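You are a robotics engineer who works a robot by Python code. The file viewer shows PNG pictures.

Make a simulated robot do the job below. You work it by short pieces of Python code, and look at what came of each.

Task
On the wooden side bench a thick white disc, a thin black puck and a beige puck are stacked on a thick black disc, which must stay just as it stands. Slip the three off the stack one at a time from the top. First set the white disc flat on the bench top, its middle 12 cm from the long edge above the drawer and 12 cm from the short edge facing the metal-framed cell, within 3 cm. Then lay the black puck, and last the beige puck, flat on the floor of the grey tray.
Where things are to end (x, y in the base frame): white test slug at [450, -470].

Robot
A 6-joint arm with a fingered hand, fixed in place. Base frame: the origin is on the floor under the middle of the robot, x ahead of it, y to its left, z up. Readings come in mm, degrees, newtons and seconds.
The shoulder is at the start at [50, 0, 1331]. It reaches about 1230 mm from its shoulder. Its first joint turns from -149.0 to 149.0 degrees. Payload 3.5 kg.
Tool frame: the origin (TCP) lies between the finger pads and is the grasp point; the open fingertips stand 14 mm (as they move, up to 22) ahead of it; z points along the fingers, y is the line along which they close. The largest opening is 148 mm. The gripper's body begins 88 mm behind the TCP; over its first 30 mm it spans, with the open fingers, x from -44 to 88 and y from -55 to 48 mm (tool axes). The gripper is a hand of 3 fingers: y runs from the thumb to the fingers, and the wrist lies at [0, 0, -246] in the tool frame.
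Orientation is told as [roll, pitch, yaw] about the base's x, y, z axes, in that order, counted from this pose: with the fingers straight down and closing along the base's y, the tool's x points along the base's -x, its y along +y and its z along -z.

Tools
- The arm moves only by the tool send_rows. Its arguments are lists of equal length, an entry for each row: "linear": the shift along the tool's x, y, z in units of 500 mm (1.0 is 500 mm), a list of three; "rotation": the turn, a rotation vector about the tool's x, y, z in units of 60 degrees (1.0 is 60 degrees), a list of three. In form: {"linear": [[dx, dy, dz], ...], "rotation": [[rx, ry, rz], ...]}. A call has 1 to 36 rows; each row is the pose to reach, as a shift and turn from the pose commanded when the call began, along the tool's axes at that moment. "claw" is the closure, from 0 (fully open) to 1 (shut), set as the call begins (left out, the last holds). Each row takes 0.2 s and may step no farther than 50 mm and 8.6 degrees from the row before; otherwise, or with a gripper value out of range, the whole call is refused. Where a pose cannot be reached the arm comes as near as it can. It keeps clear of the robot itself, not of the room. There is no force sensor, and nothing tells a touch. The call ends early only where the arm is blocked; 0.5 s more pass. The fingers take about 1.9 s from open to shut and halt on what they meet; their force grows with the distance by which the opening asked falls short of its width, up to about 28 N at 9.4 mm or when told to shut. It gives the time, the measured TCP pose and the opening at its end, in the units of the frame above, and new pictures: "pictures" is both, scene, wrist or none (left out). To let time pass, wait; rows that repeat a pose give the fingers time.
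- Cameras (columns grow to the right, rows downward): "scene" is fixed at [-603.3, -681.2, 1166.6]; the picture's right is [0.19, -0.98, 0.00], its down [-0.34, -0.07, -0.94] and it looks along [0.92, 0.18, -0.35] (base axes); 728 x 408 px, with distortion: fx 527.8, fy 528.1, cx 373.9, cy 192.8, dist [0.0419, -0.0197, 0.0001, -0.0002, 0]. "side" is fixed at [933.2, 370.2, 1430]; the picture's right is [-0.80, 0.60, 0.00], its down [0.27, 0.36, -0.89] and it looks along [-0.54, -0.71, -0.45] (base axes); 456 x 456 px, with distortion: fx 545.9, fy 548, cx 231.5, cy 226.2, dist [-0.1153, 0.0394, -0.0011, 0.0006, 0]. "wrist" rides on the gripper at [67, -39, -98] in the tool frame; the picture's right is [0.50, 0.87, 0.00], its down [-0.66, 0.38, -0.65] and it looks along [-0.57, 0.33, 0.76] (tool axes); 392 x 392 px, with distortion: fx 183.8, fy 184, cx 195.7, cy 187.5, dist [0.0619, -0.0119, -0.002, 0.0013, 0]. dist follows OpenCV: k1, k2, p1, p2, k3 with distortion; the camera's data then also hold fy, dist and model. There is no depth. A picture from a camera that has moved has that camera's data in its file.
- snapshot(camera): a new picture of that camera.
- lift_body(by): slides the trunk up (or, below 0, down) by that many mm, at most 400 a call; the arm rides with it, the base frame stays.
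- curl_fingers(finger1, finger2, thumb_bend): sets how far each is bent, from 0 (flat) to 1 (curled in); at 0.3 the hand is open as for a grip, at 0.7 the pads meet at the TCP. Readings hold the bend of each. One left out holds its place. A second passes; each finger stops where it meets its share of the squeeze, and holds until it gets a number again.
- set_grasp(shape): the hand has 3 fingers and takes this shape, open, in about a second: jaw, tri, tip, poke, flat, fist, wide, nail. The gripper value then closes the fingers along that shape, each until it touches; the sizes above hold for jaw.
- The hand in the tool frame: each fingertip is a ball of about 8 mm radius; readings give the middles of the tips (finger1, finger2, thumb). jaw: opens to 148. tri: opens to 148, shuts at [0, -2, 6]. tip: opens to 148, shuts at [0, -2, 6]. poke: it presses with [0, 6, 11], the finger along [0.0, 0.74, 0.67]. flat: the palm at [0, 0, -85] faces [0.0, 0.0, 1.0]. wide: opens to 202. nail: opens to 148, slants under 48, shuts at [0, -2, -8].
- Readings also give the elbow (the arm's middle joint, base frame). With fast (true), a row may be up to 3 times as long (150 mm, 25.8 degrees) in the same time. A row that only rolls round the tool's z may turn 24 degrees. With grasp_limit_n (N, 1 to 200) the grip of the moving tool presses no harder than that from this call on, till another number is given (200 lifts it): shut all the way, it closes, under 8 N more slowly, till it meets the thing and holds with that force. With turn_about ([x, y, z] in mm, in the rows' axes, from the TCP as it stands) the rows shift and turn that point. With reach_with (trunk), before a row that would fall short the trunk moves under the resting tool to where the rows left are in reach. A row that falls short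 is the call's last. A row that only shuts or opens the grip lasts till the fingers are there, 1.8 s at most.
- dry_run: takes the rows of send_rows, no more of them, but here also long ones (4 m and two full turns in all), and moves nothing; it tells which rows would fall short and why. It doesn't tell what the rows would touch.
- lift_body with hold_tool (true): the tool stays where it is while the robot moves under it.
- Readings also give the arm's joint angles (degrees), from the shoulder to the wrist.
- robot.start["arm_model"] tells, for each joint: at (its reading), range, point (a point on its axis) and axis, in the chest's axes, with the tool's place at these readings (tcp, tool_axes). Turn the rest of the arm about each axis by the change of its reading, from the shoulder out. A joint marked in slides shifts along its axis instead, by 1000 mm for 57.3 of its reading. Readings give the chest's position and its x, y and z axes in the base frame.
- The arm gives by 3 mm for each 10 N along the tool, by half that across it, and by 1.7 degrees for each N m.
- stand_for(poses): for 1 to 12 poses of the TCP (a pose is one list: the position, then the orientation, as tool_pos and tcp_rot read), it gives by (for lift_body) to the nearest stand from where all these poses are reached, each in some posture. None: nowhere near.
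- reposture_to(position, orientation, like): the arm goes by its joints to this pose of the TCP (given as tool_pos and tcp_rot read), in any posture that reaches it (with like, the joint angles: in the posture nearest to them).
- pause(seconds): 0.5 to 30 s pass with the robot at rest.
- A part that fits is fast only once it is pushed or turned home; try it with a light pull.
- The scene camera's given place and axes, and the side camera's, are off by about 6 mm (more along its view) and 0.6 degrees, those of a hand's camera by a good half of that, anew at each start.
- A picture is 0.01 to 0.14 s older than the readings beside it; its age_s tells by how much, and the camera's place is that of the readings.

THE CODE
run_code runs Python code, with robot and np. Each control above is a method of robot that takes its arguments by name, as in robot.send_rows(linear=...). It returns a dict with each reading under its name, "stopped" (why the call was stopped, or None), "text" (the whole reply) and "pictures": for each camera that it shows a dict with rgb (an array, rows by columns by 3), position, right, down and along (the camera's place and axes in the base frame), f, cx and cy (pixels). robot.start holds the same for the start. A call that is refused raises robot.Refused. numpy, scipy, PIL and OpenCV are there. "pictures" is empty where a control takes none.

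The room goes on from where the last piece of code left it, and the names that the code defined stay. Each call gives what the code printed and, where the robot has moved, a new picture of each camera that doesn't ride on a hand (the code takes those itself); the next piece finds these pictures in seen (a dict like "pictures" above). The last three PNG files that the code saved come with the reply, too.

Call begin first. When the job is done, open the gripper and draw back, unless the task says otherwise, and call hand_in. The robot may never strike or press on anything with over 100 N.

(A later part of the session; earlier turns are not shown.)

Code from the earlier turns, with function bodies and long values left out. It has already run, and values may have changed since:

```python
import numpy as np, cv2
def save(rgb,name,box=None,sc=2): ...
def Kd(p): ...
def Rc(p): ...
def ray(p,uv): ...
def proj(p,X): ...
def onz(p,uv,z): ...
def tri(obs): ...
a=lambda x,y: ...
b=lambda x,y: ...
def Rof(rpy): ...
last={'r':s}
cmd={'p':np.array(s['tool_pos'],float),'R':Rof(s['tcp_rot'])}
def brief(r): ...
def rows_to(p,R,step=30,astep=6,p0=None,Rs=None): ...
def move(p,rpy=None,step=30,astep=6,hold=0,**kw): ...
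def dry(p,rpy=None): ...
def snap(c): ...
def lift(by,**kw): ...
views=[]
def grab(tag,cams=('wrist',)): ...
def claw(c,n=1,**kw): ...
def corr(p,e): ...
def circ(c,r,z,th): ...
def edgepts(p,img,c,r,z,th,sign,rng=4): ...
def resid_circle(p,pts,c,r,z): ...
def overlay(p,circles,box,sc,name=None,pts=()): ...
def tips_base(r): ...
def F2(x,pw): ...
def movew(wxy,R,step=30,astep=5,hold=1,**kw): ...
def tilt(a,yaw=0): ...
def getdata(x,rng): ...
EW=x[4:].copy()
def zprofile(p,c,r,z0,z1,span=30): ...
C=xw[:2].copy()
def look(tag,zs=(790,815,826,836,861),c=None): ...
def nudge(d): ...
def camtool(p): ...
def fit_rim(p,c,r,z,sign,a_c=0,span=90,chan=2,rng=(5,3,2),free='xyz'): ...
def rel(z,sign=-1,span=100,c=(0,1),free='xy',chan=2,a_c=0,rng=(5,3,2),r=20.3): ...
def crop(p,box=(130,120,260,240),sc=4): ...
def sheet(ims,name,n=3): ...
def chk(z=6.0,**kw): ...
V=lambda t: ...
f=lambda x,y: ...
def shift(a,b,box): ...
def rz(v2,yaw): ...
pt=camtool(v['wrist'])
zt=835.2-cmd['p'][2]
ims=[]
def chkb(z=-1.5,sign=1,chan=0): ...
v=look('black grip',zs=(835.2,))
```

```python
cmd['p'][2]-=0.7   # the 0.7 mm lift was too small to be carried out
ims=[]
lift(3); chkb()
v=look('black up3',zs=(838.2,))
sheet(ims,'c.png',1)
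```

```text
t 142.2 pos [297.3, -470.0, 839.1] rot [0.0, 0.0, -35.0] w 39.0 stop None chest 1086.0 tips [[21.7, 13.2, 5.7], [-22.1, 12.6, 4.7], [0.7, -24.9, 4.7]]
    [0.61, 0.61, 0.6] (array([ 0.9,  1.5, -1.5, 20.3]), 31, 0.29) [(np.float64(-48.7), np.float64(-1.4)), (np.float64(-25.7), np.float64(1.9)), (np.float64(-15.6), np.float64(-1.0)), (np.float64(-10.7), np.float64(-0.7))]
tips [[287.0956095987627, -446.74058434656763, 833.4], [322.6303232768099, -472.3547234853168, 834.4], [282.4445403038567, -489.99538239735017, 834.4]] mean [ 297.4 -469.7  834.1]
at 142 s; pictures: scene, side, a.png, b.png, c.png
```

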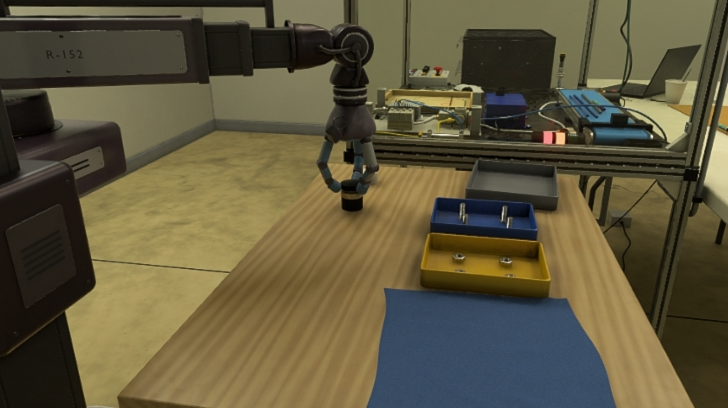

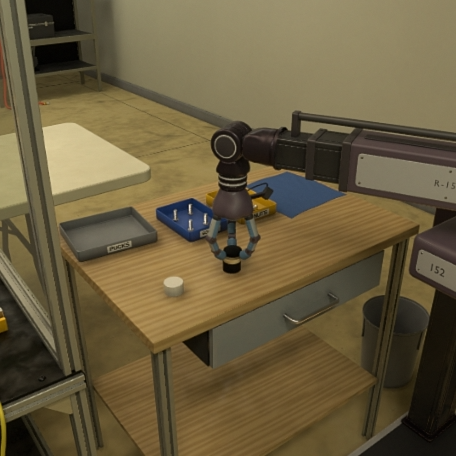

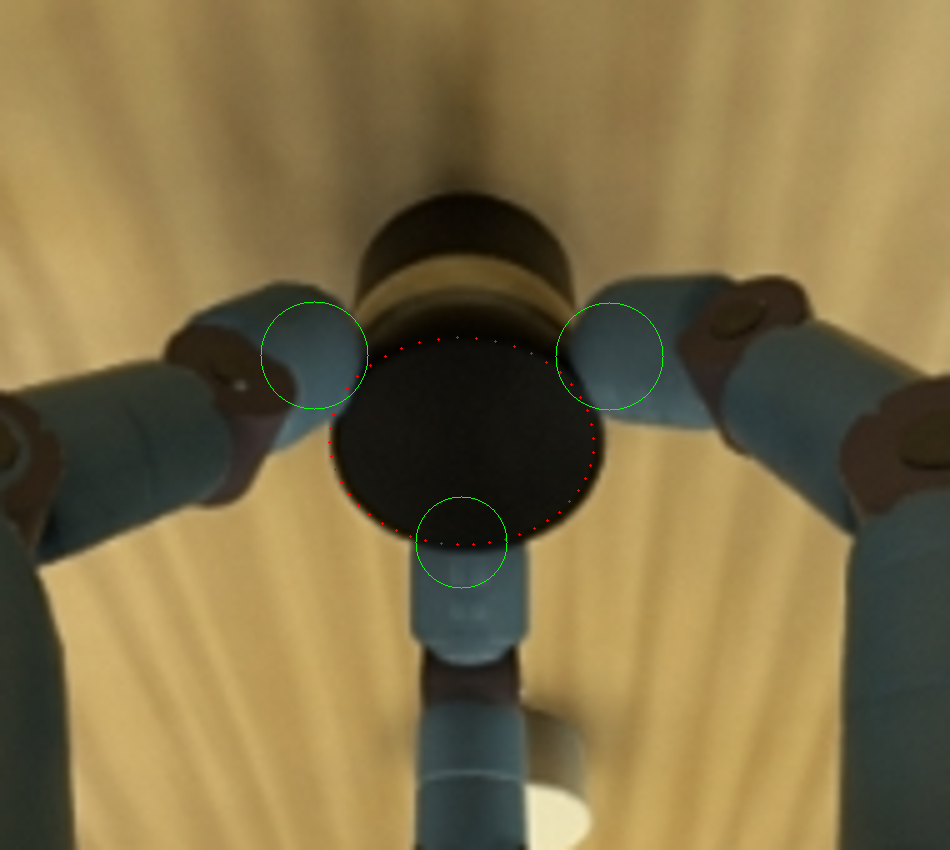

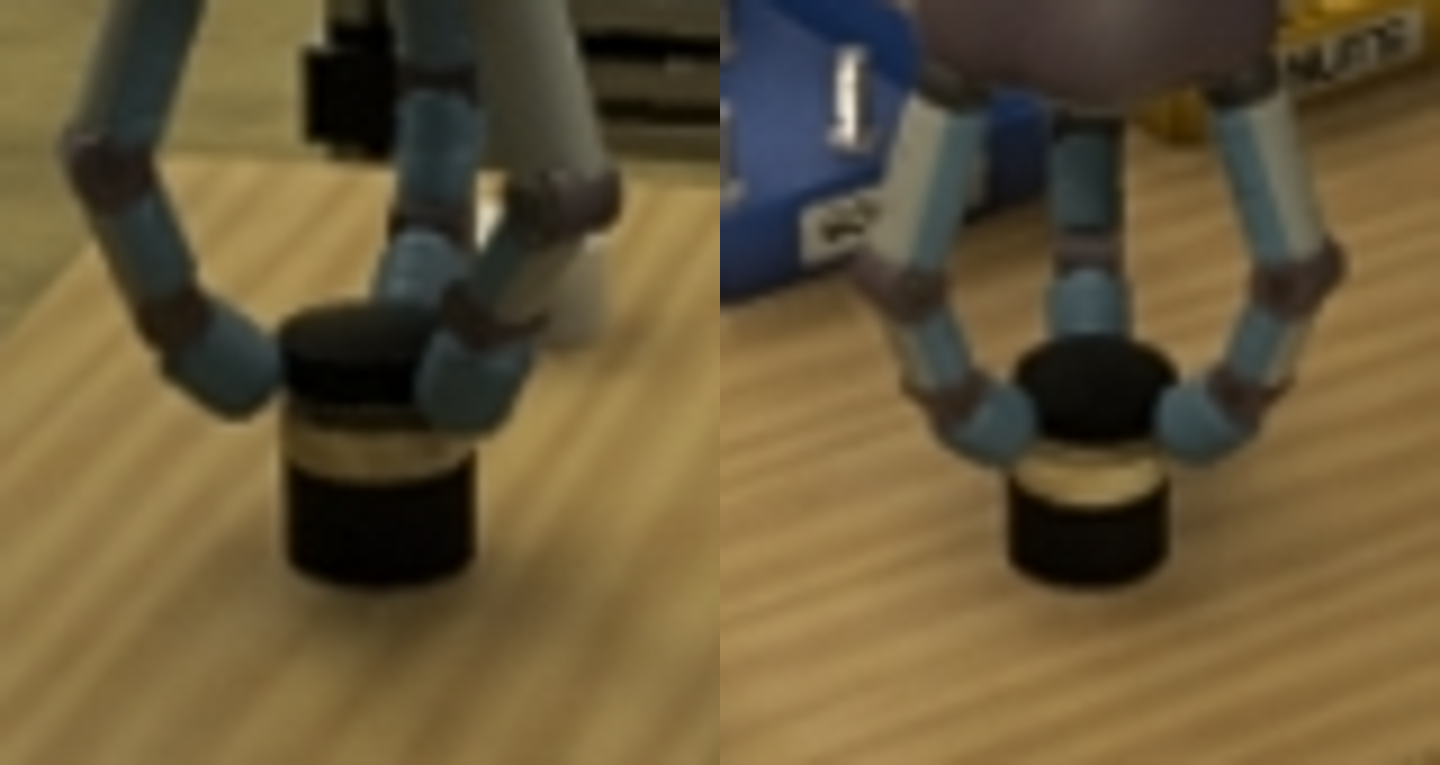

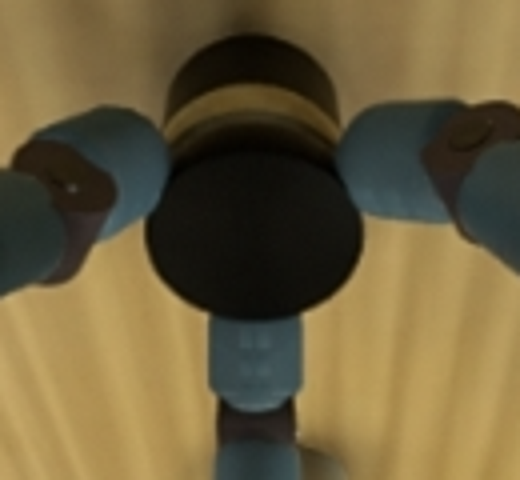

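```python
ims=[]
def held(z=-1.5,sign=1,chan=0):
    p=snap('wrist'); ims.append(crop(p)); x=fit_rim(camtool(p),(0.9,1.4),20.3,z,sign,span=100,free='xy',chan=chan)
    print('   ',last['r']['bend'],x); return last['r']['width']>35
last['r']=robot.pause(seconds=3); held()
lift(850-cmd['p'][2]); ok=held()
for xy in ((345,-530),(410,-620),(417,-769)):
    if not ok: break
    move([xy[0],xy[1],850],step=10,hold=1); ok=held()
sheet(ims,'a.png')
v=grab('black over tray',('wrist','scene','side')); save(v['wrist']['rgb'],'b.png',None,2.5)
```

```text
[0.61, 0.61, 0.6] (array([ 0.9,  1.5, -1.5, 20.3]), 31, 0.3)
t 146.0 pos [298.3, -469.6, 850.1] rot [0.0, 0.0, -35.0] w 39.1 stop None chest 1095.9 tips [[21.7, 13.2, 5.7], [-22.1, 12.6, 4.7], [0.7, -24.9, 4.7]]
    [0.61, 0.61, 0.59] (array([ 1. ,  1.5, -1.5, 20.3]), 31, 0.32)
t 148.0 pos [345.1, -530.7, 850.5] rot [0.0, 0.1, -35.0] w 39.1 stop None chest 1095.7 tips [[21.7, 13.2, 5.7], [-22.1, 12.6, 4.7], [0.7, -24.9, 4.7]]
    [0.61, 0.61, 0.6] (array([ 0.9,  1.6, -1.5, 20.3]), 31, 0.29)
t 150.8 pos [409.9, -620.7, 850.2] rot [0.0, 0.1, -35.0] w 38.7 stop None chest 1095.7 tips [[21.7, 13.2, 5.7], [-22.1, 12.6, 4.7], [0.7, -24.9, 4.7]]
    [0.6, 0.61, 0.6] (array([ 0.7,  1.6, -1.5, 20.3]), 31, 0.28)
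t 154.2 pos [417.5, -769.0, 849.8] rot [0.0, 0.0, -35.0] w 38.7 stop None chest 1095.7 tips [[21.7, 13.2, 5.7], [-22.1, 12.6, 4.7], [0.7, -24.9, 4.7]]
    [0.6, 0.61, 0.6] (array([ 0.8,  1.6, -1.5, 20.3]), 31, 0.28)
at 154 s; pictures: scene, side, a.png, b.png
```

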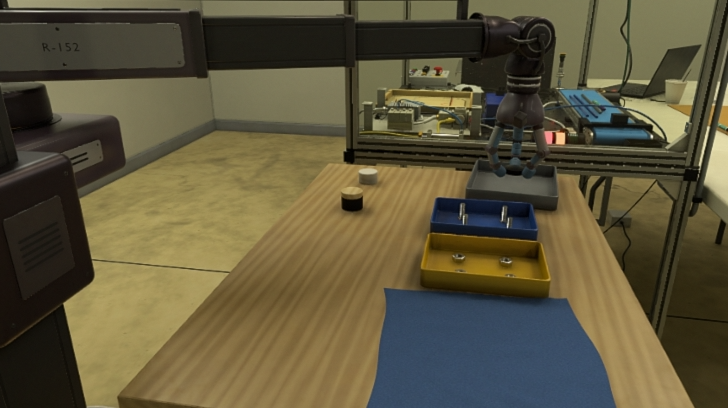

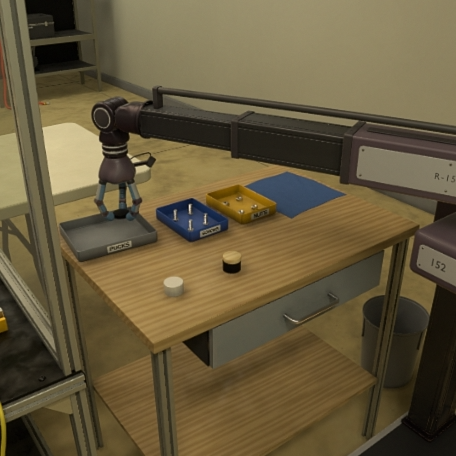

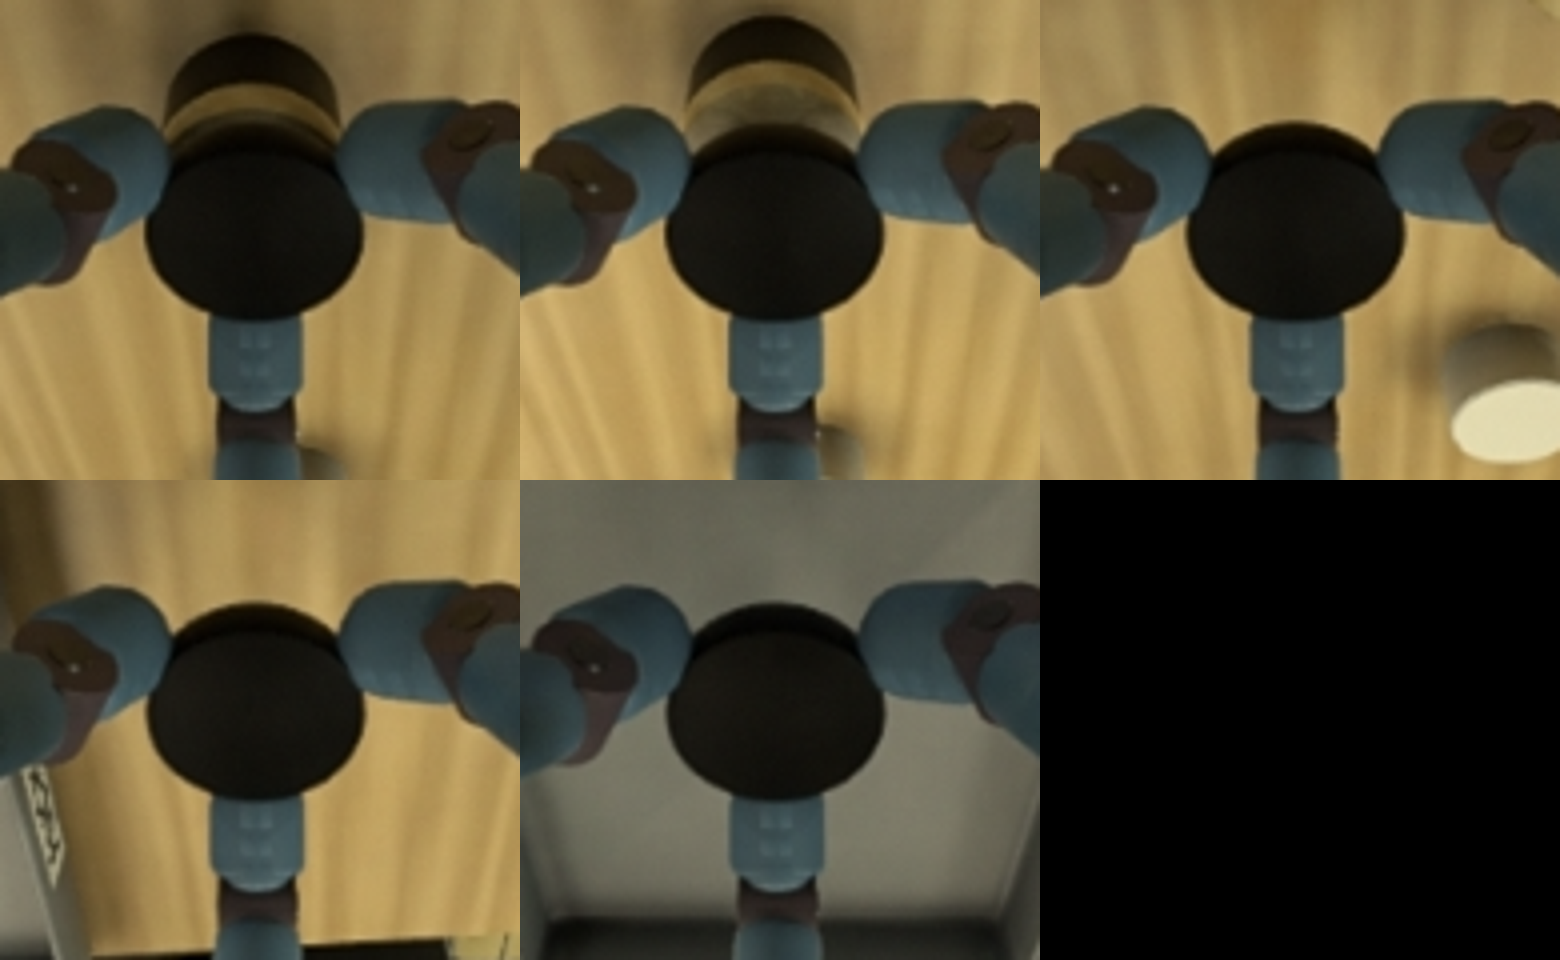

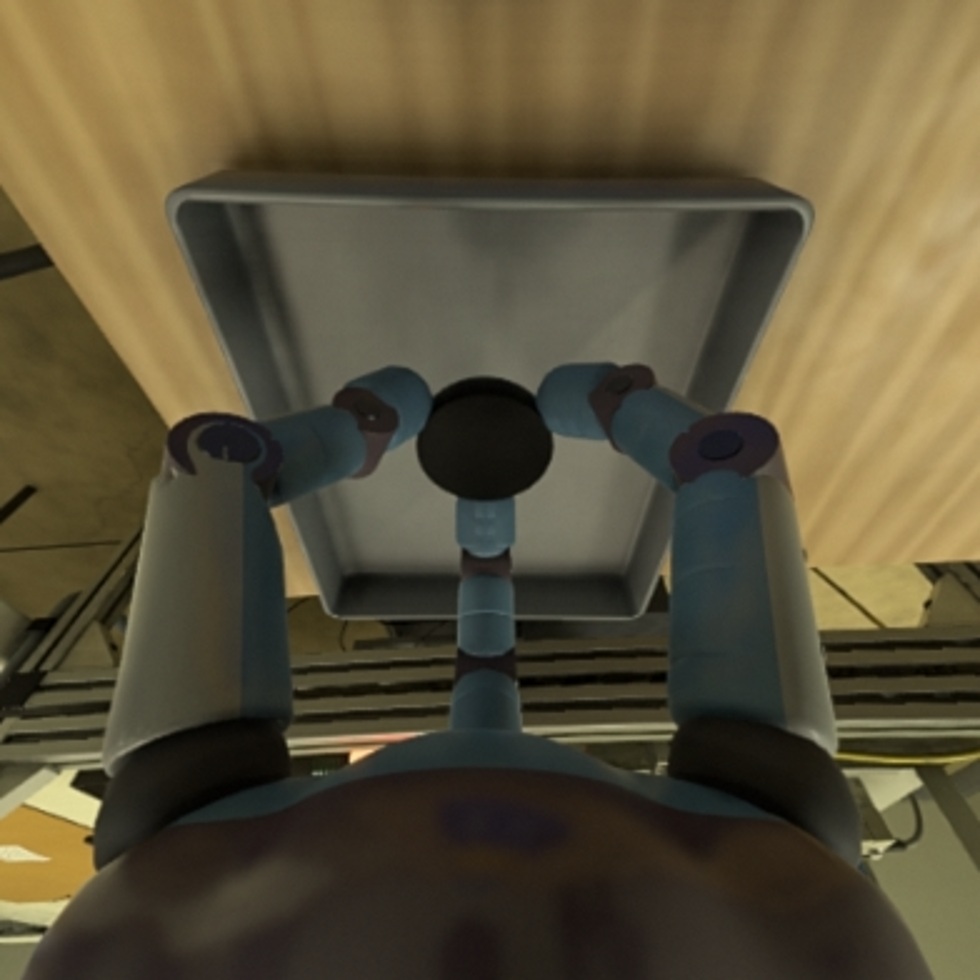

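```python
ims=[]
lift(816-cmd['p'][2]); held()
lift(809-cmd['p'][2]); held()
for c in (0.735,0.71,0.66):
    claw(c,4); held(z=-4.5)
lift(870-cmd['p'][2])
sheet(ims,'a.png')
v=grab('black placed',('wrist','scene','side')); save(v['wrist']['rgb'],'b.png',None,2.5)
print(fit_rim(corr(v['wrist'],EW),(418,-768),20.3,804,1,span=100,free='xy',chan=0))
```

```text
t 155.1 pos [418.3, -770.6, 816.8] rot [0.0, 0.0, -35.0] w 38.7 stop None chest 1060.6 tips [[21.7, 13.2, 5.7], [-22.1, 12.6, 4.7], [0.7, -24.9, 4.7]]
    [0.6, 0.61, 0.6] (array([ 0.8,  1.6, -1.5, 20.3]), 31, 0.26)
t 155.8 pos [415.2, -771.0, 810.2] rot [0.0, 0.0, -35.0] w 38.7 stop None chest 1056.4 tips [[21.7, 13.2, 5.7], [-22.1, 12.6, 4.7], [0.7, -24.9, 4.7]]
    [0.6, 0.61, 0.6] (array([ 0.8,  1.6, -1.5, 20.3]), 31, 0.27)
t 157.2 pos [415.2, -770.9, 810.5] rot [0.0, 0.0, -35.0] w 39.3 stop None chest 1056.6 tips [[23.7, 14.4, 6.0], [-24.0, 14.6, 6.3], [0.2, -27.4, 4.8]]
    [0.6, 0.59, 0.59] (array([ 2.9,  2.8, -4.5, 20.3]), 31, 0.46)
t 158.7 pos [415.2, -770.9, 810.5] rot [0.0, 0.0, -35.0] w 41.6 stop None chest 1056.6 tips [[23.8, 13.8, 4.7], [-23.5, 14.3, 4.5], [0.4, -27.4, 6.0]]
    [0.59, 0.6, 0.59] (array([ 3.6,  3.4, -4.5, 20.3]), 31, 0.49)
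t 159.8 pos [415.2, -770.9, 810.5] rot [0.0, 0.0, -35.0] w 49.8 stop None chest 1056.6 tips [[27.9, 16.8, 5.7], [-28.7, 16.6, 6.2], [0.1, -32.9, 6.0]]
    [0.57, 0.57, 0.57] (array([-2.8, -1.6, -4.5, 20.3]), 29, 0.2)
t 161.2 pos [417.4, -769.4, 870.5] rot [0.0, 0.0, -35.0] w 50.3 stop None chest 1115.1 tips [[29.0, 16.0, 5.4], [-29.0, 17.5, 6.3], [0.1, -32.9, 6.0]]
(array([ 415.2, -769.3,  804. ,   20.3]), 31, 0.09)
at 161 s; pictures: scene, side, a.png, b.png
```

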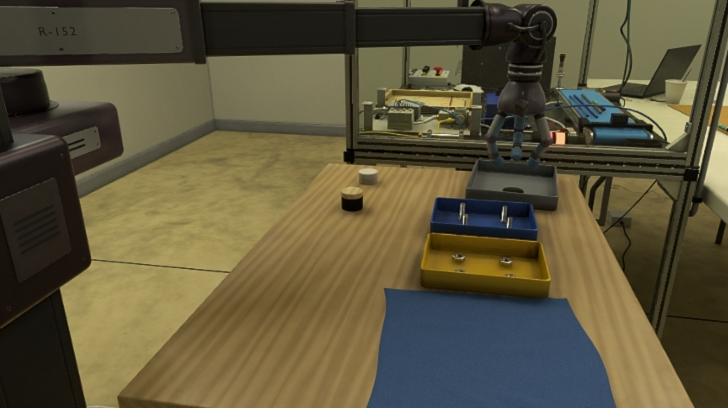

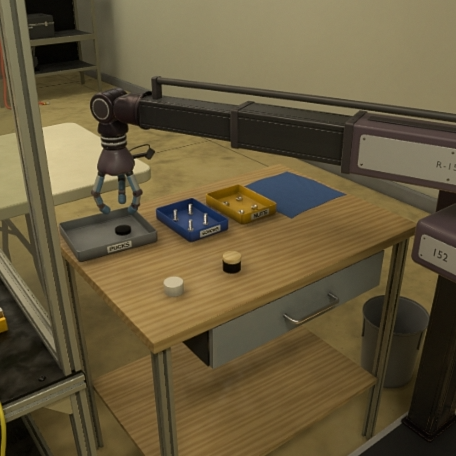

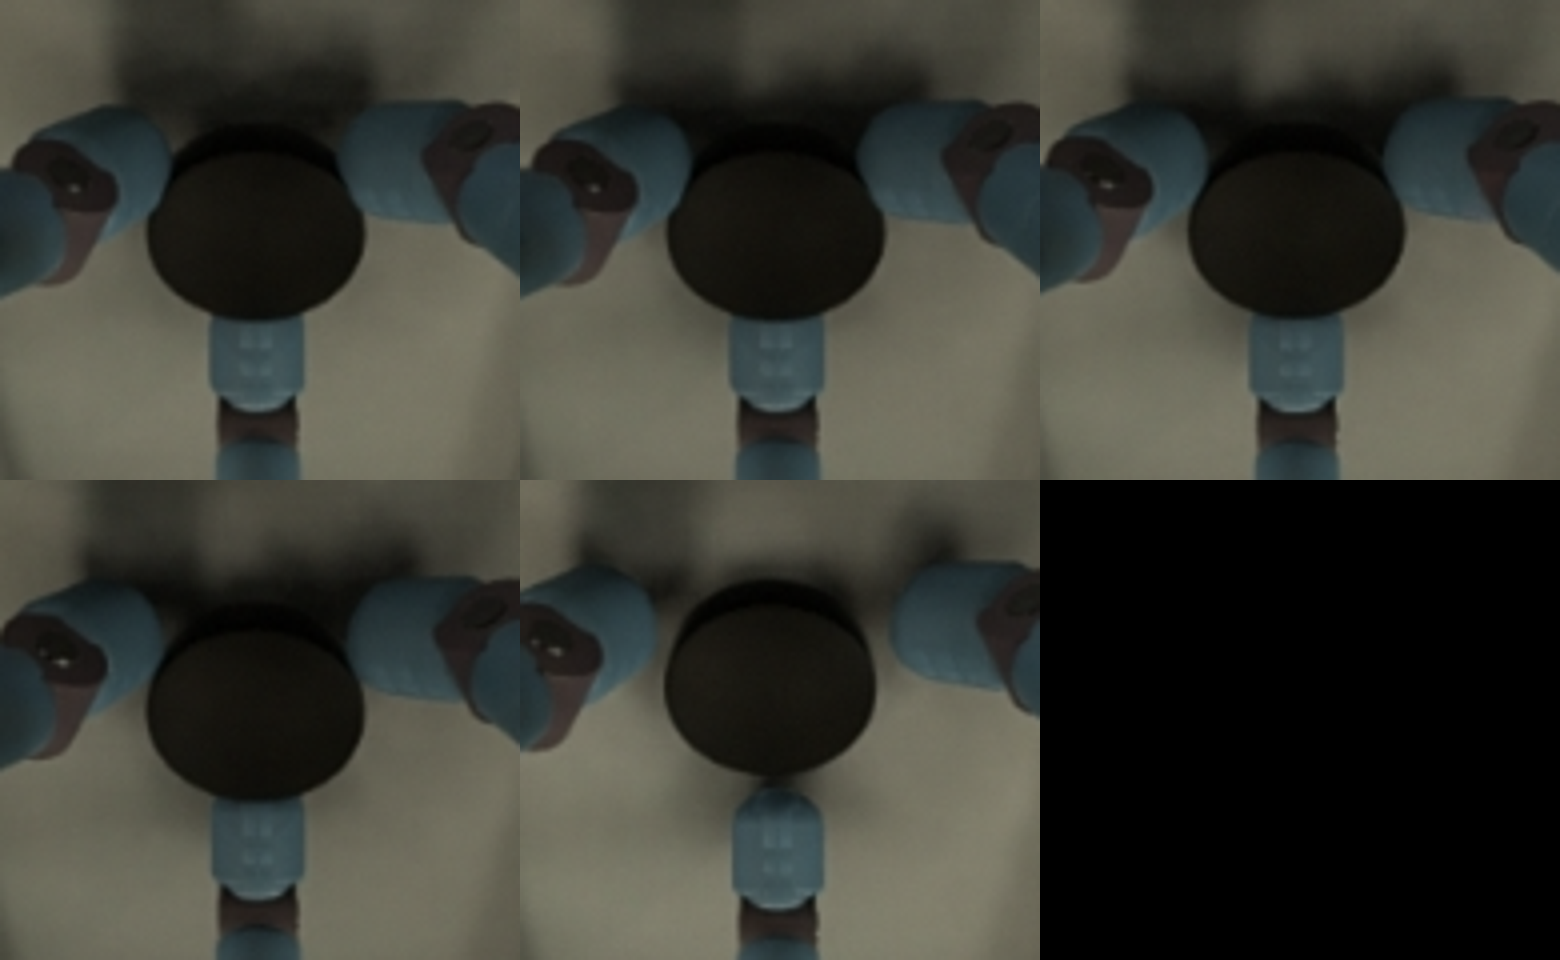

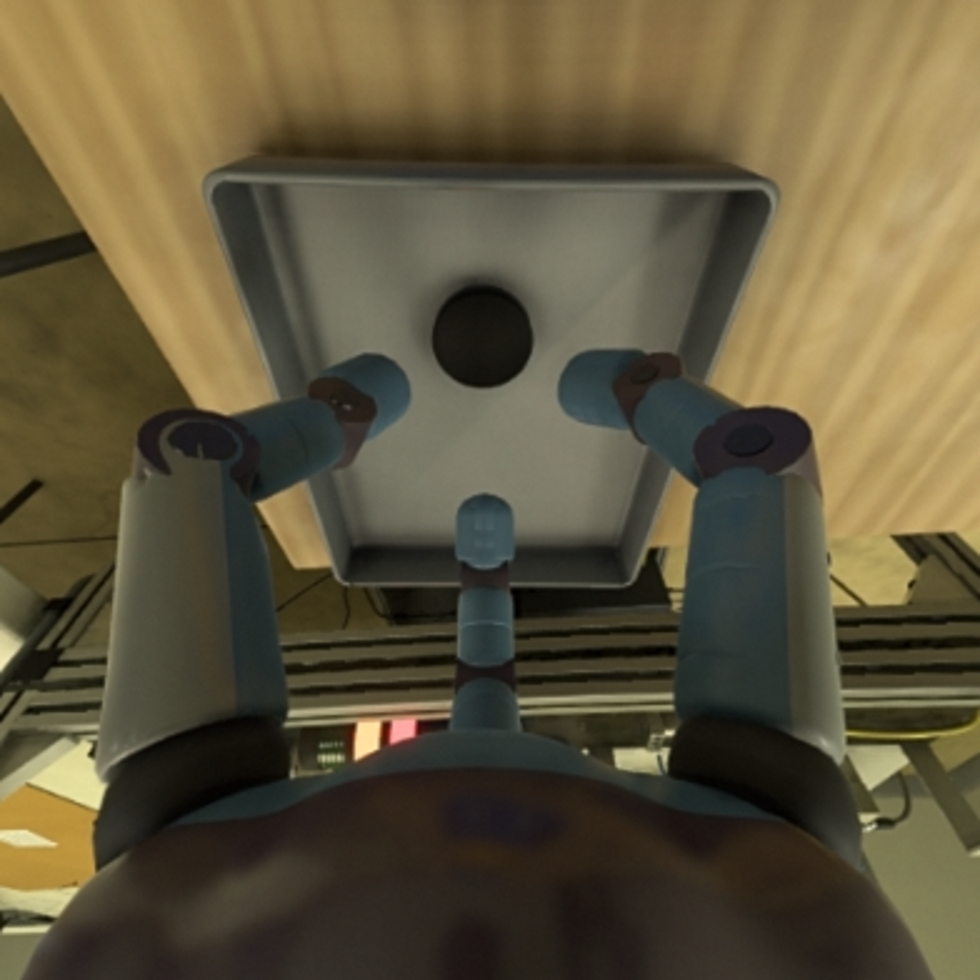

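```python
claw(0.58,3)
move([298.7,-468.5,cmd['p'][2]],hold=2)
lift(845-cmd['p'][2])
v=look('beige above',zs=(825.5,))
vb0=[q for q in views if q['tag']=='black pre'][0]
def handz(v):
    # hand body shift in the scene picture against the black-puck grip pose, in mm (right, up)
    p0=vb0['scene'];p1=v['scene']
    g=lambda p:cv2.cvtColor(np.asarray(p['rgb']).astype(np.uint8),cv2.COLOR_RGB2GRAY).astype(np.float32)
    box=(333,62,370,128); T=g(p0)[box[1]:box[3],box[0]:box[2]]
    guess=proj(p0,np.array(v['r']['tool_pos'])+[0,0,140])[0]-proj(p0,np.array(vb0['r']['tool_pos'])+[0,0,140])[0]
    M=np.array([[1,0,box[0]+guess[0]],[0,1,box[1]+guess[1]]],np.float32)
    mask=None
    cc,M=cv2.findTransformECC(T,g(p1),M,cv2.MOTION_TRANSLATION,(3,100,1e-6),None,1)
    d=M[:,2]-np.array(box[:2]); X=np.array([299,-470,976.])
    k=(proj(p0,X+[0,0,1])[0]-proj(p0,X)[0])[1]
    return round(float(d[0]*1.8),2),round(float(d[1]/k),2),round(cc,3)
print('dz',handz(v),[ (q['tag'],handz(q)) for q in views if q['tag'] in ('black above','black grip','black up3')])
pt=camtool(v['wrist']); zt=825.5-845
print(fit_rim(pt,(0,0),20.3,790.3-845,1,span=70,a_c=180,free='xy',chan=0),fit_rim(pt,(0,0),20.3,815.3-845,-1,span=60,a_c=180,free='xy',chan=0))
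overlay(pt,[],(150,110,240,200),10,'c.png');
```

```text
t 162.3 pos [417.3, -769.4, 870.4] rot [0.0, 0.0, -35.0] w 62.3 stop None chest 1115.0 tips [[33.9, 19.7, 6.2], [-34.1, 18.9, 6.1], [0.2, -38.3, 6.5]]
t 165.0 pos [299.1, -469.8, 870.7] rot [-0.1, -0.1, -35.0] w 62.3 stop None chest 1115.6 tips [[33.9, 19.7, 6.2], [-34.1, 18.9, 6.1], [0.2, -38.3, 6.5]]
t 165.9 pos [299.8, -468.5, 845.9] rot [0.0, 0.0, -35.0] w 62.3 stop None chest 1091.3 tips [[33.9, 19.7, 6.2], [-34.1, 18.9, 6.1], [0.2, -38.3, 6.5]]
tips [[283.3302014947188, -432.9184635352064, 839.6999999999999], [338.5736793572894, -472.5769828425087, 839.8], [277.66819207889716, -499.7588080089982, 839.4]] mean [ 299.9 -468.4  839.6]
dz (0.05, 11.21, 0.95) [('black above', (1.91, 26.44, 0.956)), ('black grip', (0.01, -0.03, 0.999)), ('black up3', (-0.21, 3.85, 0.964))]
(array([ -0.9,  -0.8, -54.7,  20.3]), 31, 0.09) (array([  2.2,   1.2, -29.7,  20.3]), 31, 0.21)
at 166 s; pictures: scene, side, a.png, b.png, c.png
```

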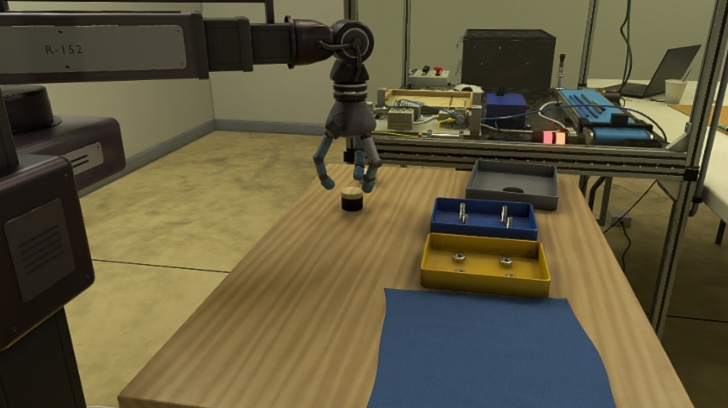

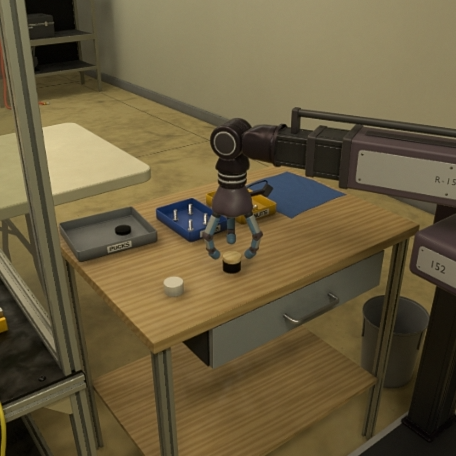

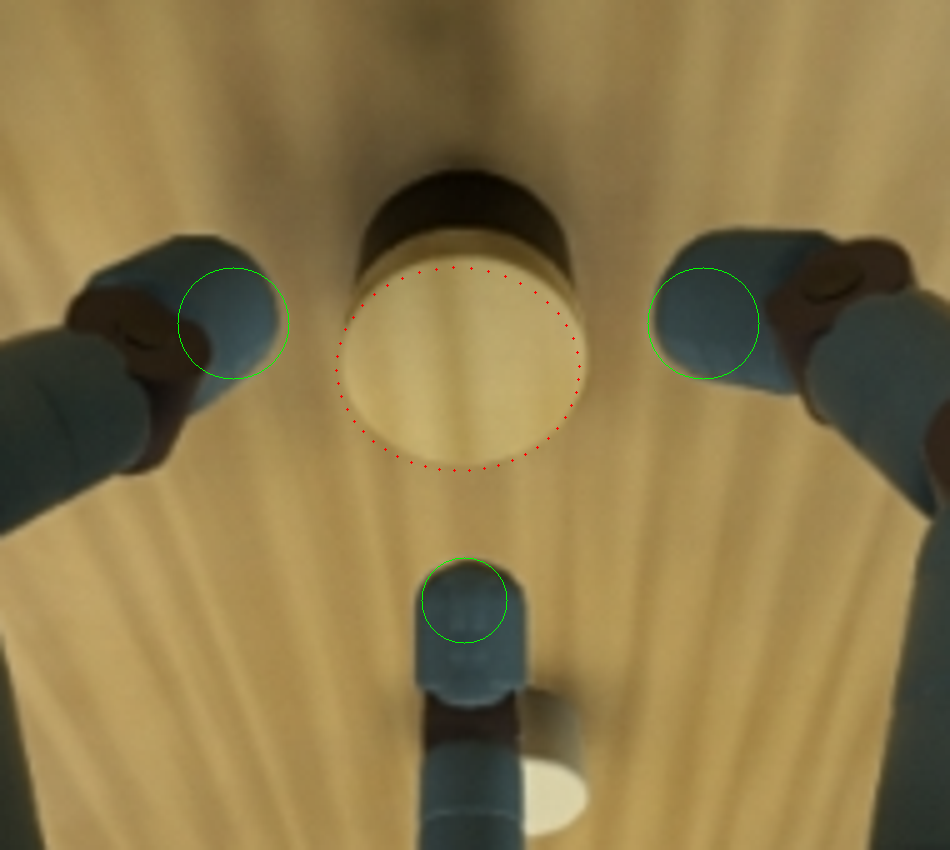

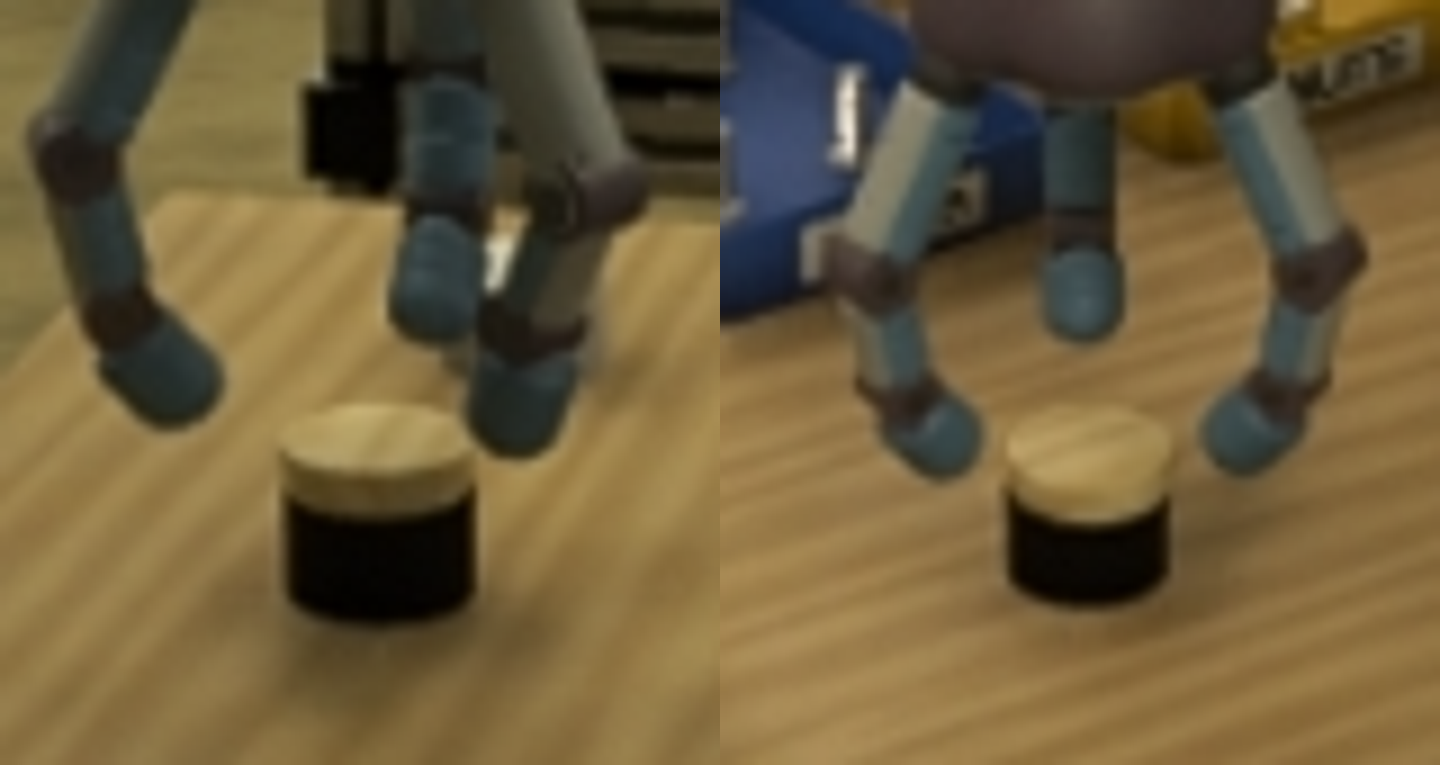

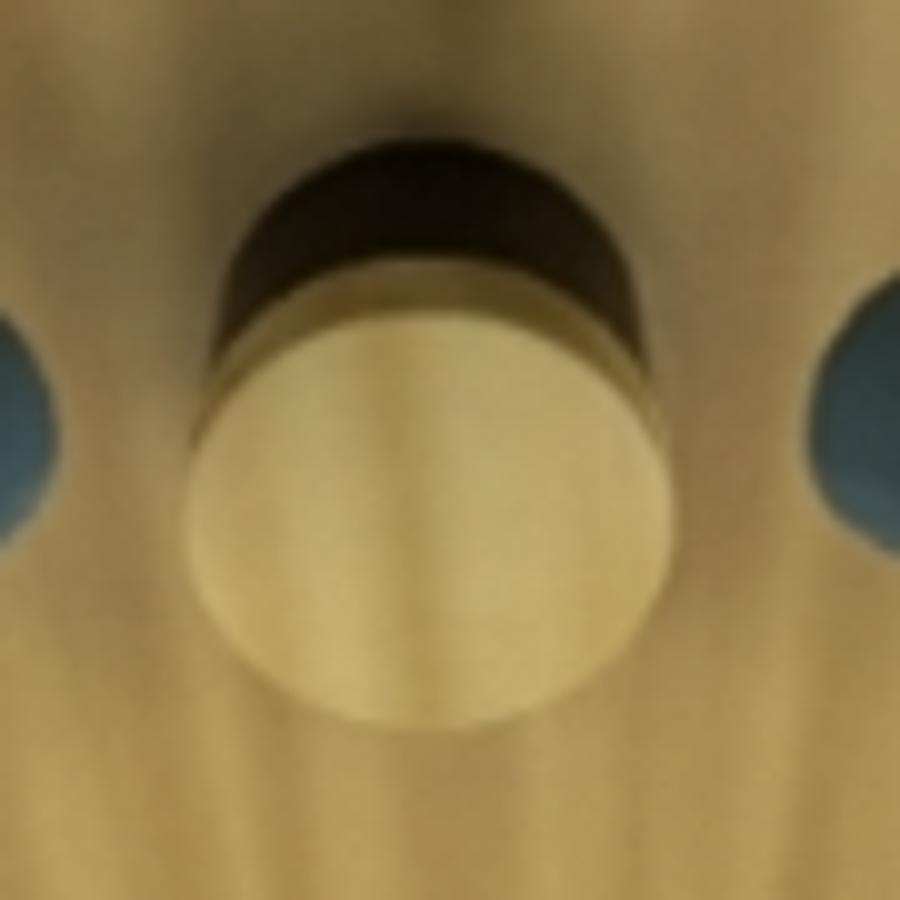

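```python
lift(-19)
v=look('beige pre',zs=(825.5,))
print('dz',handz(v))
def stackfit(p,ztcp):
    pt=camtool(p)
    print('  base bottom',fit_rim(pt,(0,0),20.3,790.3-ztcp,1,span=70,a_c=180,free='xy',chan=0,rng=(3,2)),
      '\n  beige bottom',fit_rim(pt,(-1,-0.5),20.3,815.3-ztcp,-1,span=55,a_c=180,free='xy',chan=0,rng=(2,2)),
      '\n  beige top',fit_rim(pt,(-1,-0.5),20.0,825.5-ztcp,-1,span=60,a_c=180,free='xy',chan=0,rng=(3,2)))
stackfit(v['wrist'],827.2)
print('ref black pre'); print(fit_rim(camtool(vb0['wrist']),(0,0),20.3,790.3-836.3,1,span=70,a_c=180,free='xy',chan=0,rng=(3,2)))
overlay(camtool(v['wrist']),[((0,0),20.2,z-827.2) for z in (790.3,815.3,825.5)],(150,120,240,210),10,'c.png');
```

```text
t 166.7 pos [300.7, -468.6, 826.6] rot [0.0, 0.0, -35.0] w 62.3 stop None chest 1072.1 tips [[33.9, 19.7, 6.2], [-34.1, 18.9, 6.1], [0.2, -38.3, 6.5]]
tips [[284.23020149471876, -433.0184635352064, 820.4], [339.47367935728937, -472.6769828425087, 820.5], [278.56819207889714, -499.8588080089982, 820.1]] mean [ 300.8 -468.5  820.3]
dz (0.33, -8.73, 0.961)
  base bottom (array([ -0.1,  -0.2, -36.9,  20.3]), 31, 0.13) 
  beige bottom (array([ -1. ,  -0.5, -11.9,  20.3]), 31, 0.11) 
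  beige top (array([-1.5, -0.8, -1.7, 20. ]), 31, 0.11)
ref black pre
(array([  0.7,   0.4, -46. ,  20.3]), 31, 0.13)
at 167 s; pictures: scene, side, a.png, b.png, c.png
```

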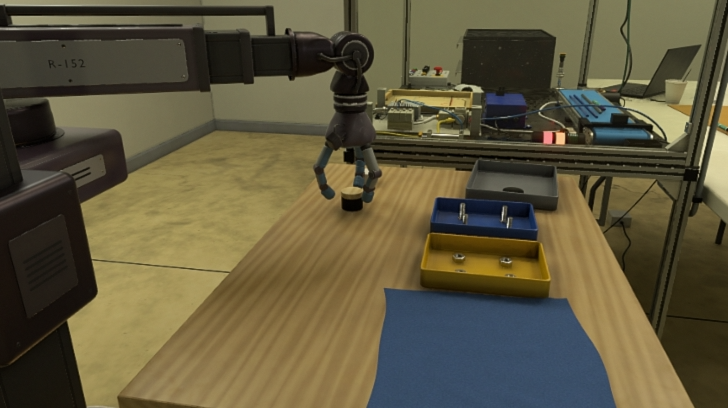

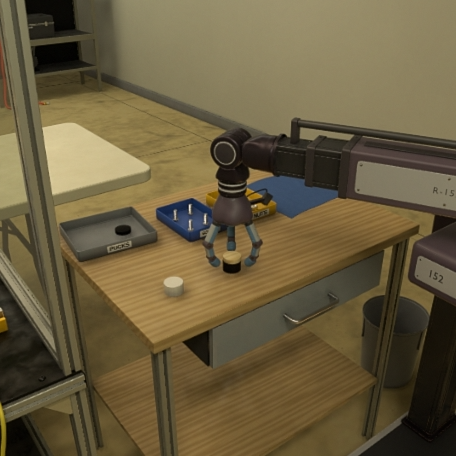

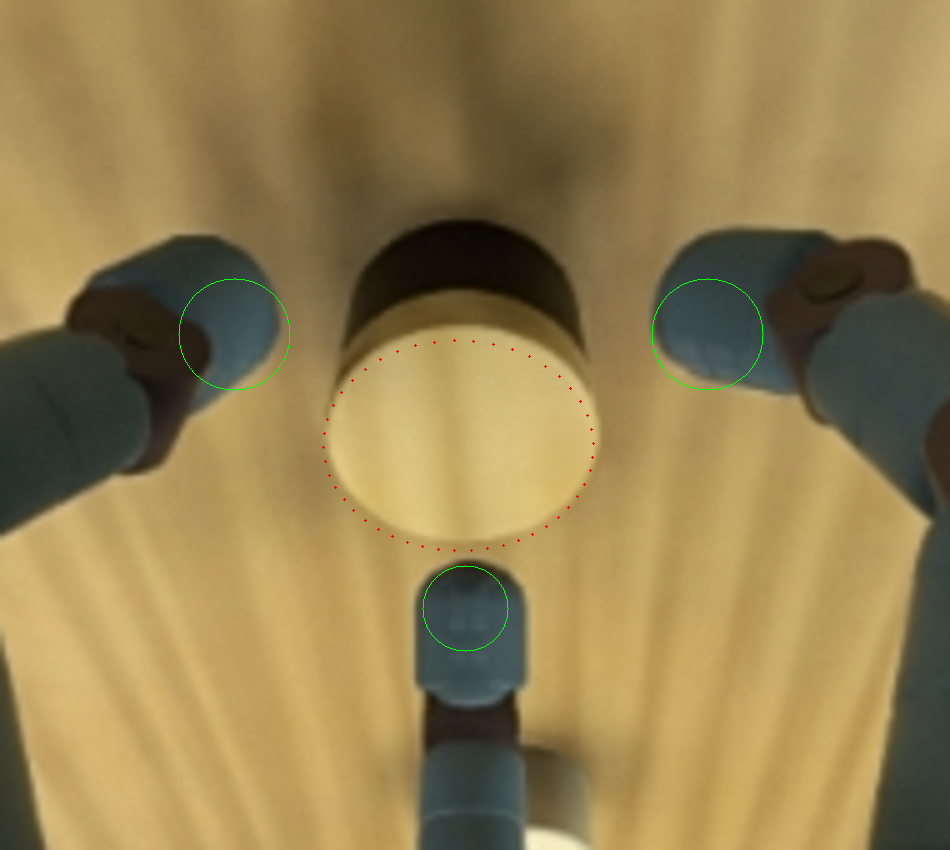

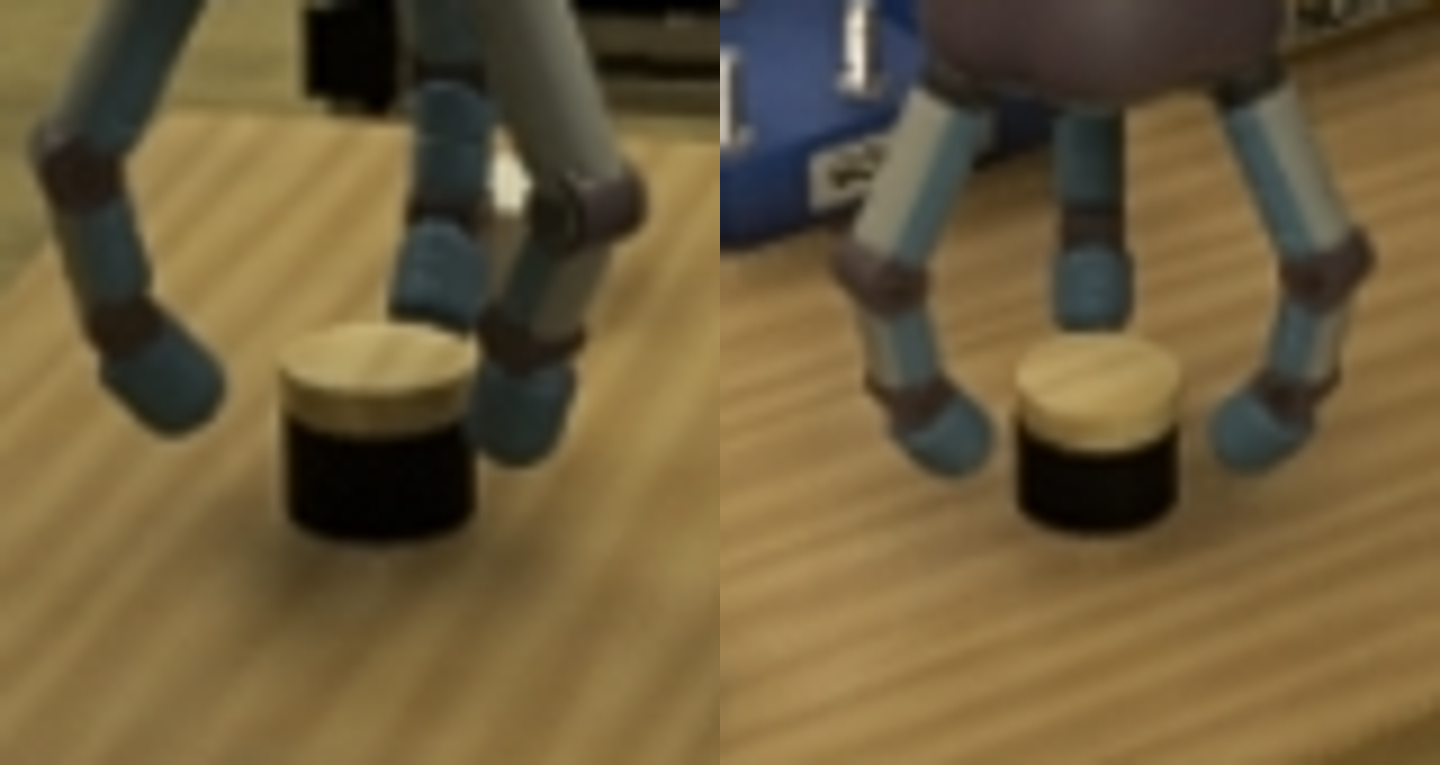

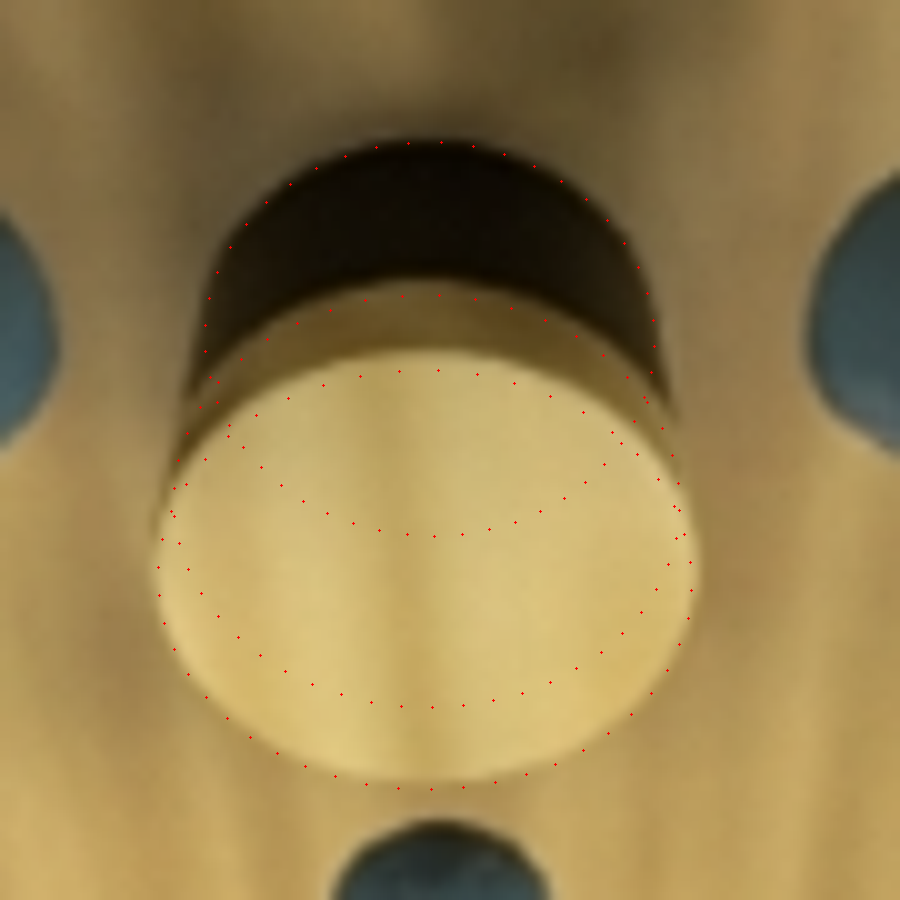

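```python
ims=[]
def chkw(ztcp=827.2):
    p=snap('wrist'); ims.append(crop(p)); pt=camtool(p)
    a=fit_rim(pt,(0,0),20.3,790.3-ztcp,1,span=60,a_c=180,free='xy',chan=0,rng=(3,2))
    b=fit_rim(pt,(-1,-0.5),20.0,-1.7,-1,span=45,a_c=180,free='xy',chan=0,rng=(3,2))
    print('   base',np.round(a[0][:2],2).tolist(),a[2],'beige top',np.round(b[0][:2],2).tolist(),b[2],last['r']['bend']); return a[0][:2]
b0=chkw()
for c in (0.655,0.685,0.71,0.735):
    claw(c,5); b1=chkw()
    if np.linalg.norm(b1-b0)>0.4: print('base moved');break
v=look('beige grip',zs=(825.5,))
sheet(ims,'c.png')
```

```text
base [-0.14, -0.2] 0.13 beige top [-1.52, -0.74] 0.1 [0.53, 0.53, 0.53]
t 168.2 pos [300.7, -468.6, 826.9] rot [0.0, 0.0, -35.0] w 50.5 stop None chest 1072.4 tips [[28.8, 17.6, 6.4], [-28.8, 17.1, 6.4], [-0.4, -32.9, 6.5]]
   base [0.01, -0.17] 0.13 beige top [-1.3, -0.61] 0.1 [0.56, 0.56, 0.56]
t 169.4 pos [300.7, -468.6, 826.9] rot [0.0, 0.0, -35.0] w 45.7 stop None chest 1072.4 tips [[27.8, 15.3, 5.8], [-26.8, 16.2, 5.8], [0.0, -30.8, 5.1]]
   base [-0.01, -0.19] 0.13 beige top [-1.29, -0.62] 0.11 [0.57, 0.58, 0.58]
t 170.6 pos [300.7, -468.6, 826.9] rot [0.0, 0.0, -35.0] w 42.3 stop None chest 1072.4 tips [[26.3, 15.1, 6.3], [-24.7, 14.6, 5.5], [0.4, -28.7, 5.8]]
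   base [-0.02, -0.16] 0.11 beige top [-0.73, 0.17] 0.18 [0.58, 0.58, 0.58]
t 172.3 pos [300.7, -468.6, 826.9] rot [0.0, 0.0, -35.0] w 40.5 stop None chest 1072.4 tips [[22.6, 12.7, 4.4], [-23.3, 12.4, 5.4], [0.0, -26.4, 5.0]]
   base [-0.02, -0.18] 0.12 beige top [-0.9, 0.23] 0.18 [0.6, 0.6, 0.59]
tips [[289.47158454072706, -445.2339415759962, 822.5], [326.8985904426865, -471.8068456177959, 821.5], [285.5575820803324, -490.2256139692294, 821.9]] mean [ 300.6 -469.1  822. ]
at 172 s; pictures: scene, side, a.png, b.png, c.png
```

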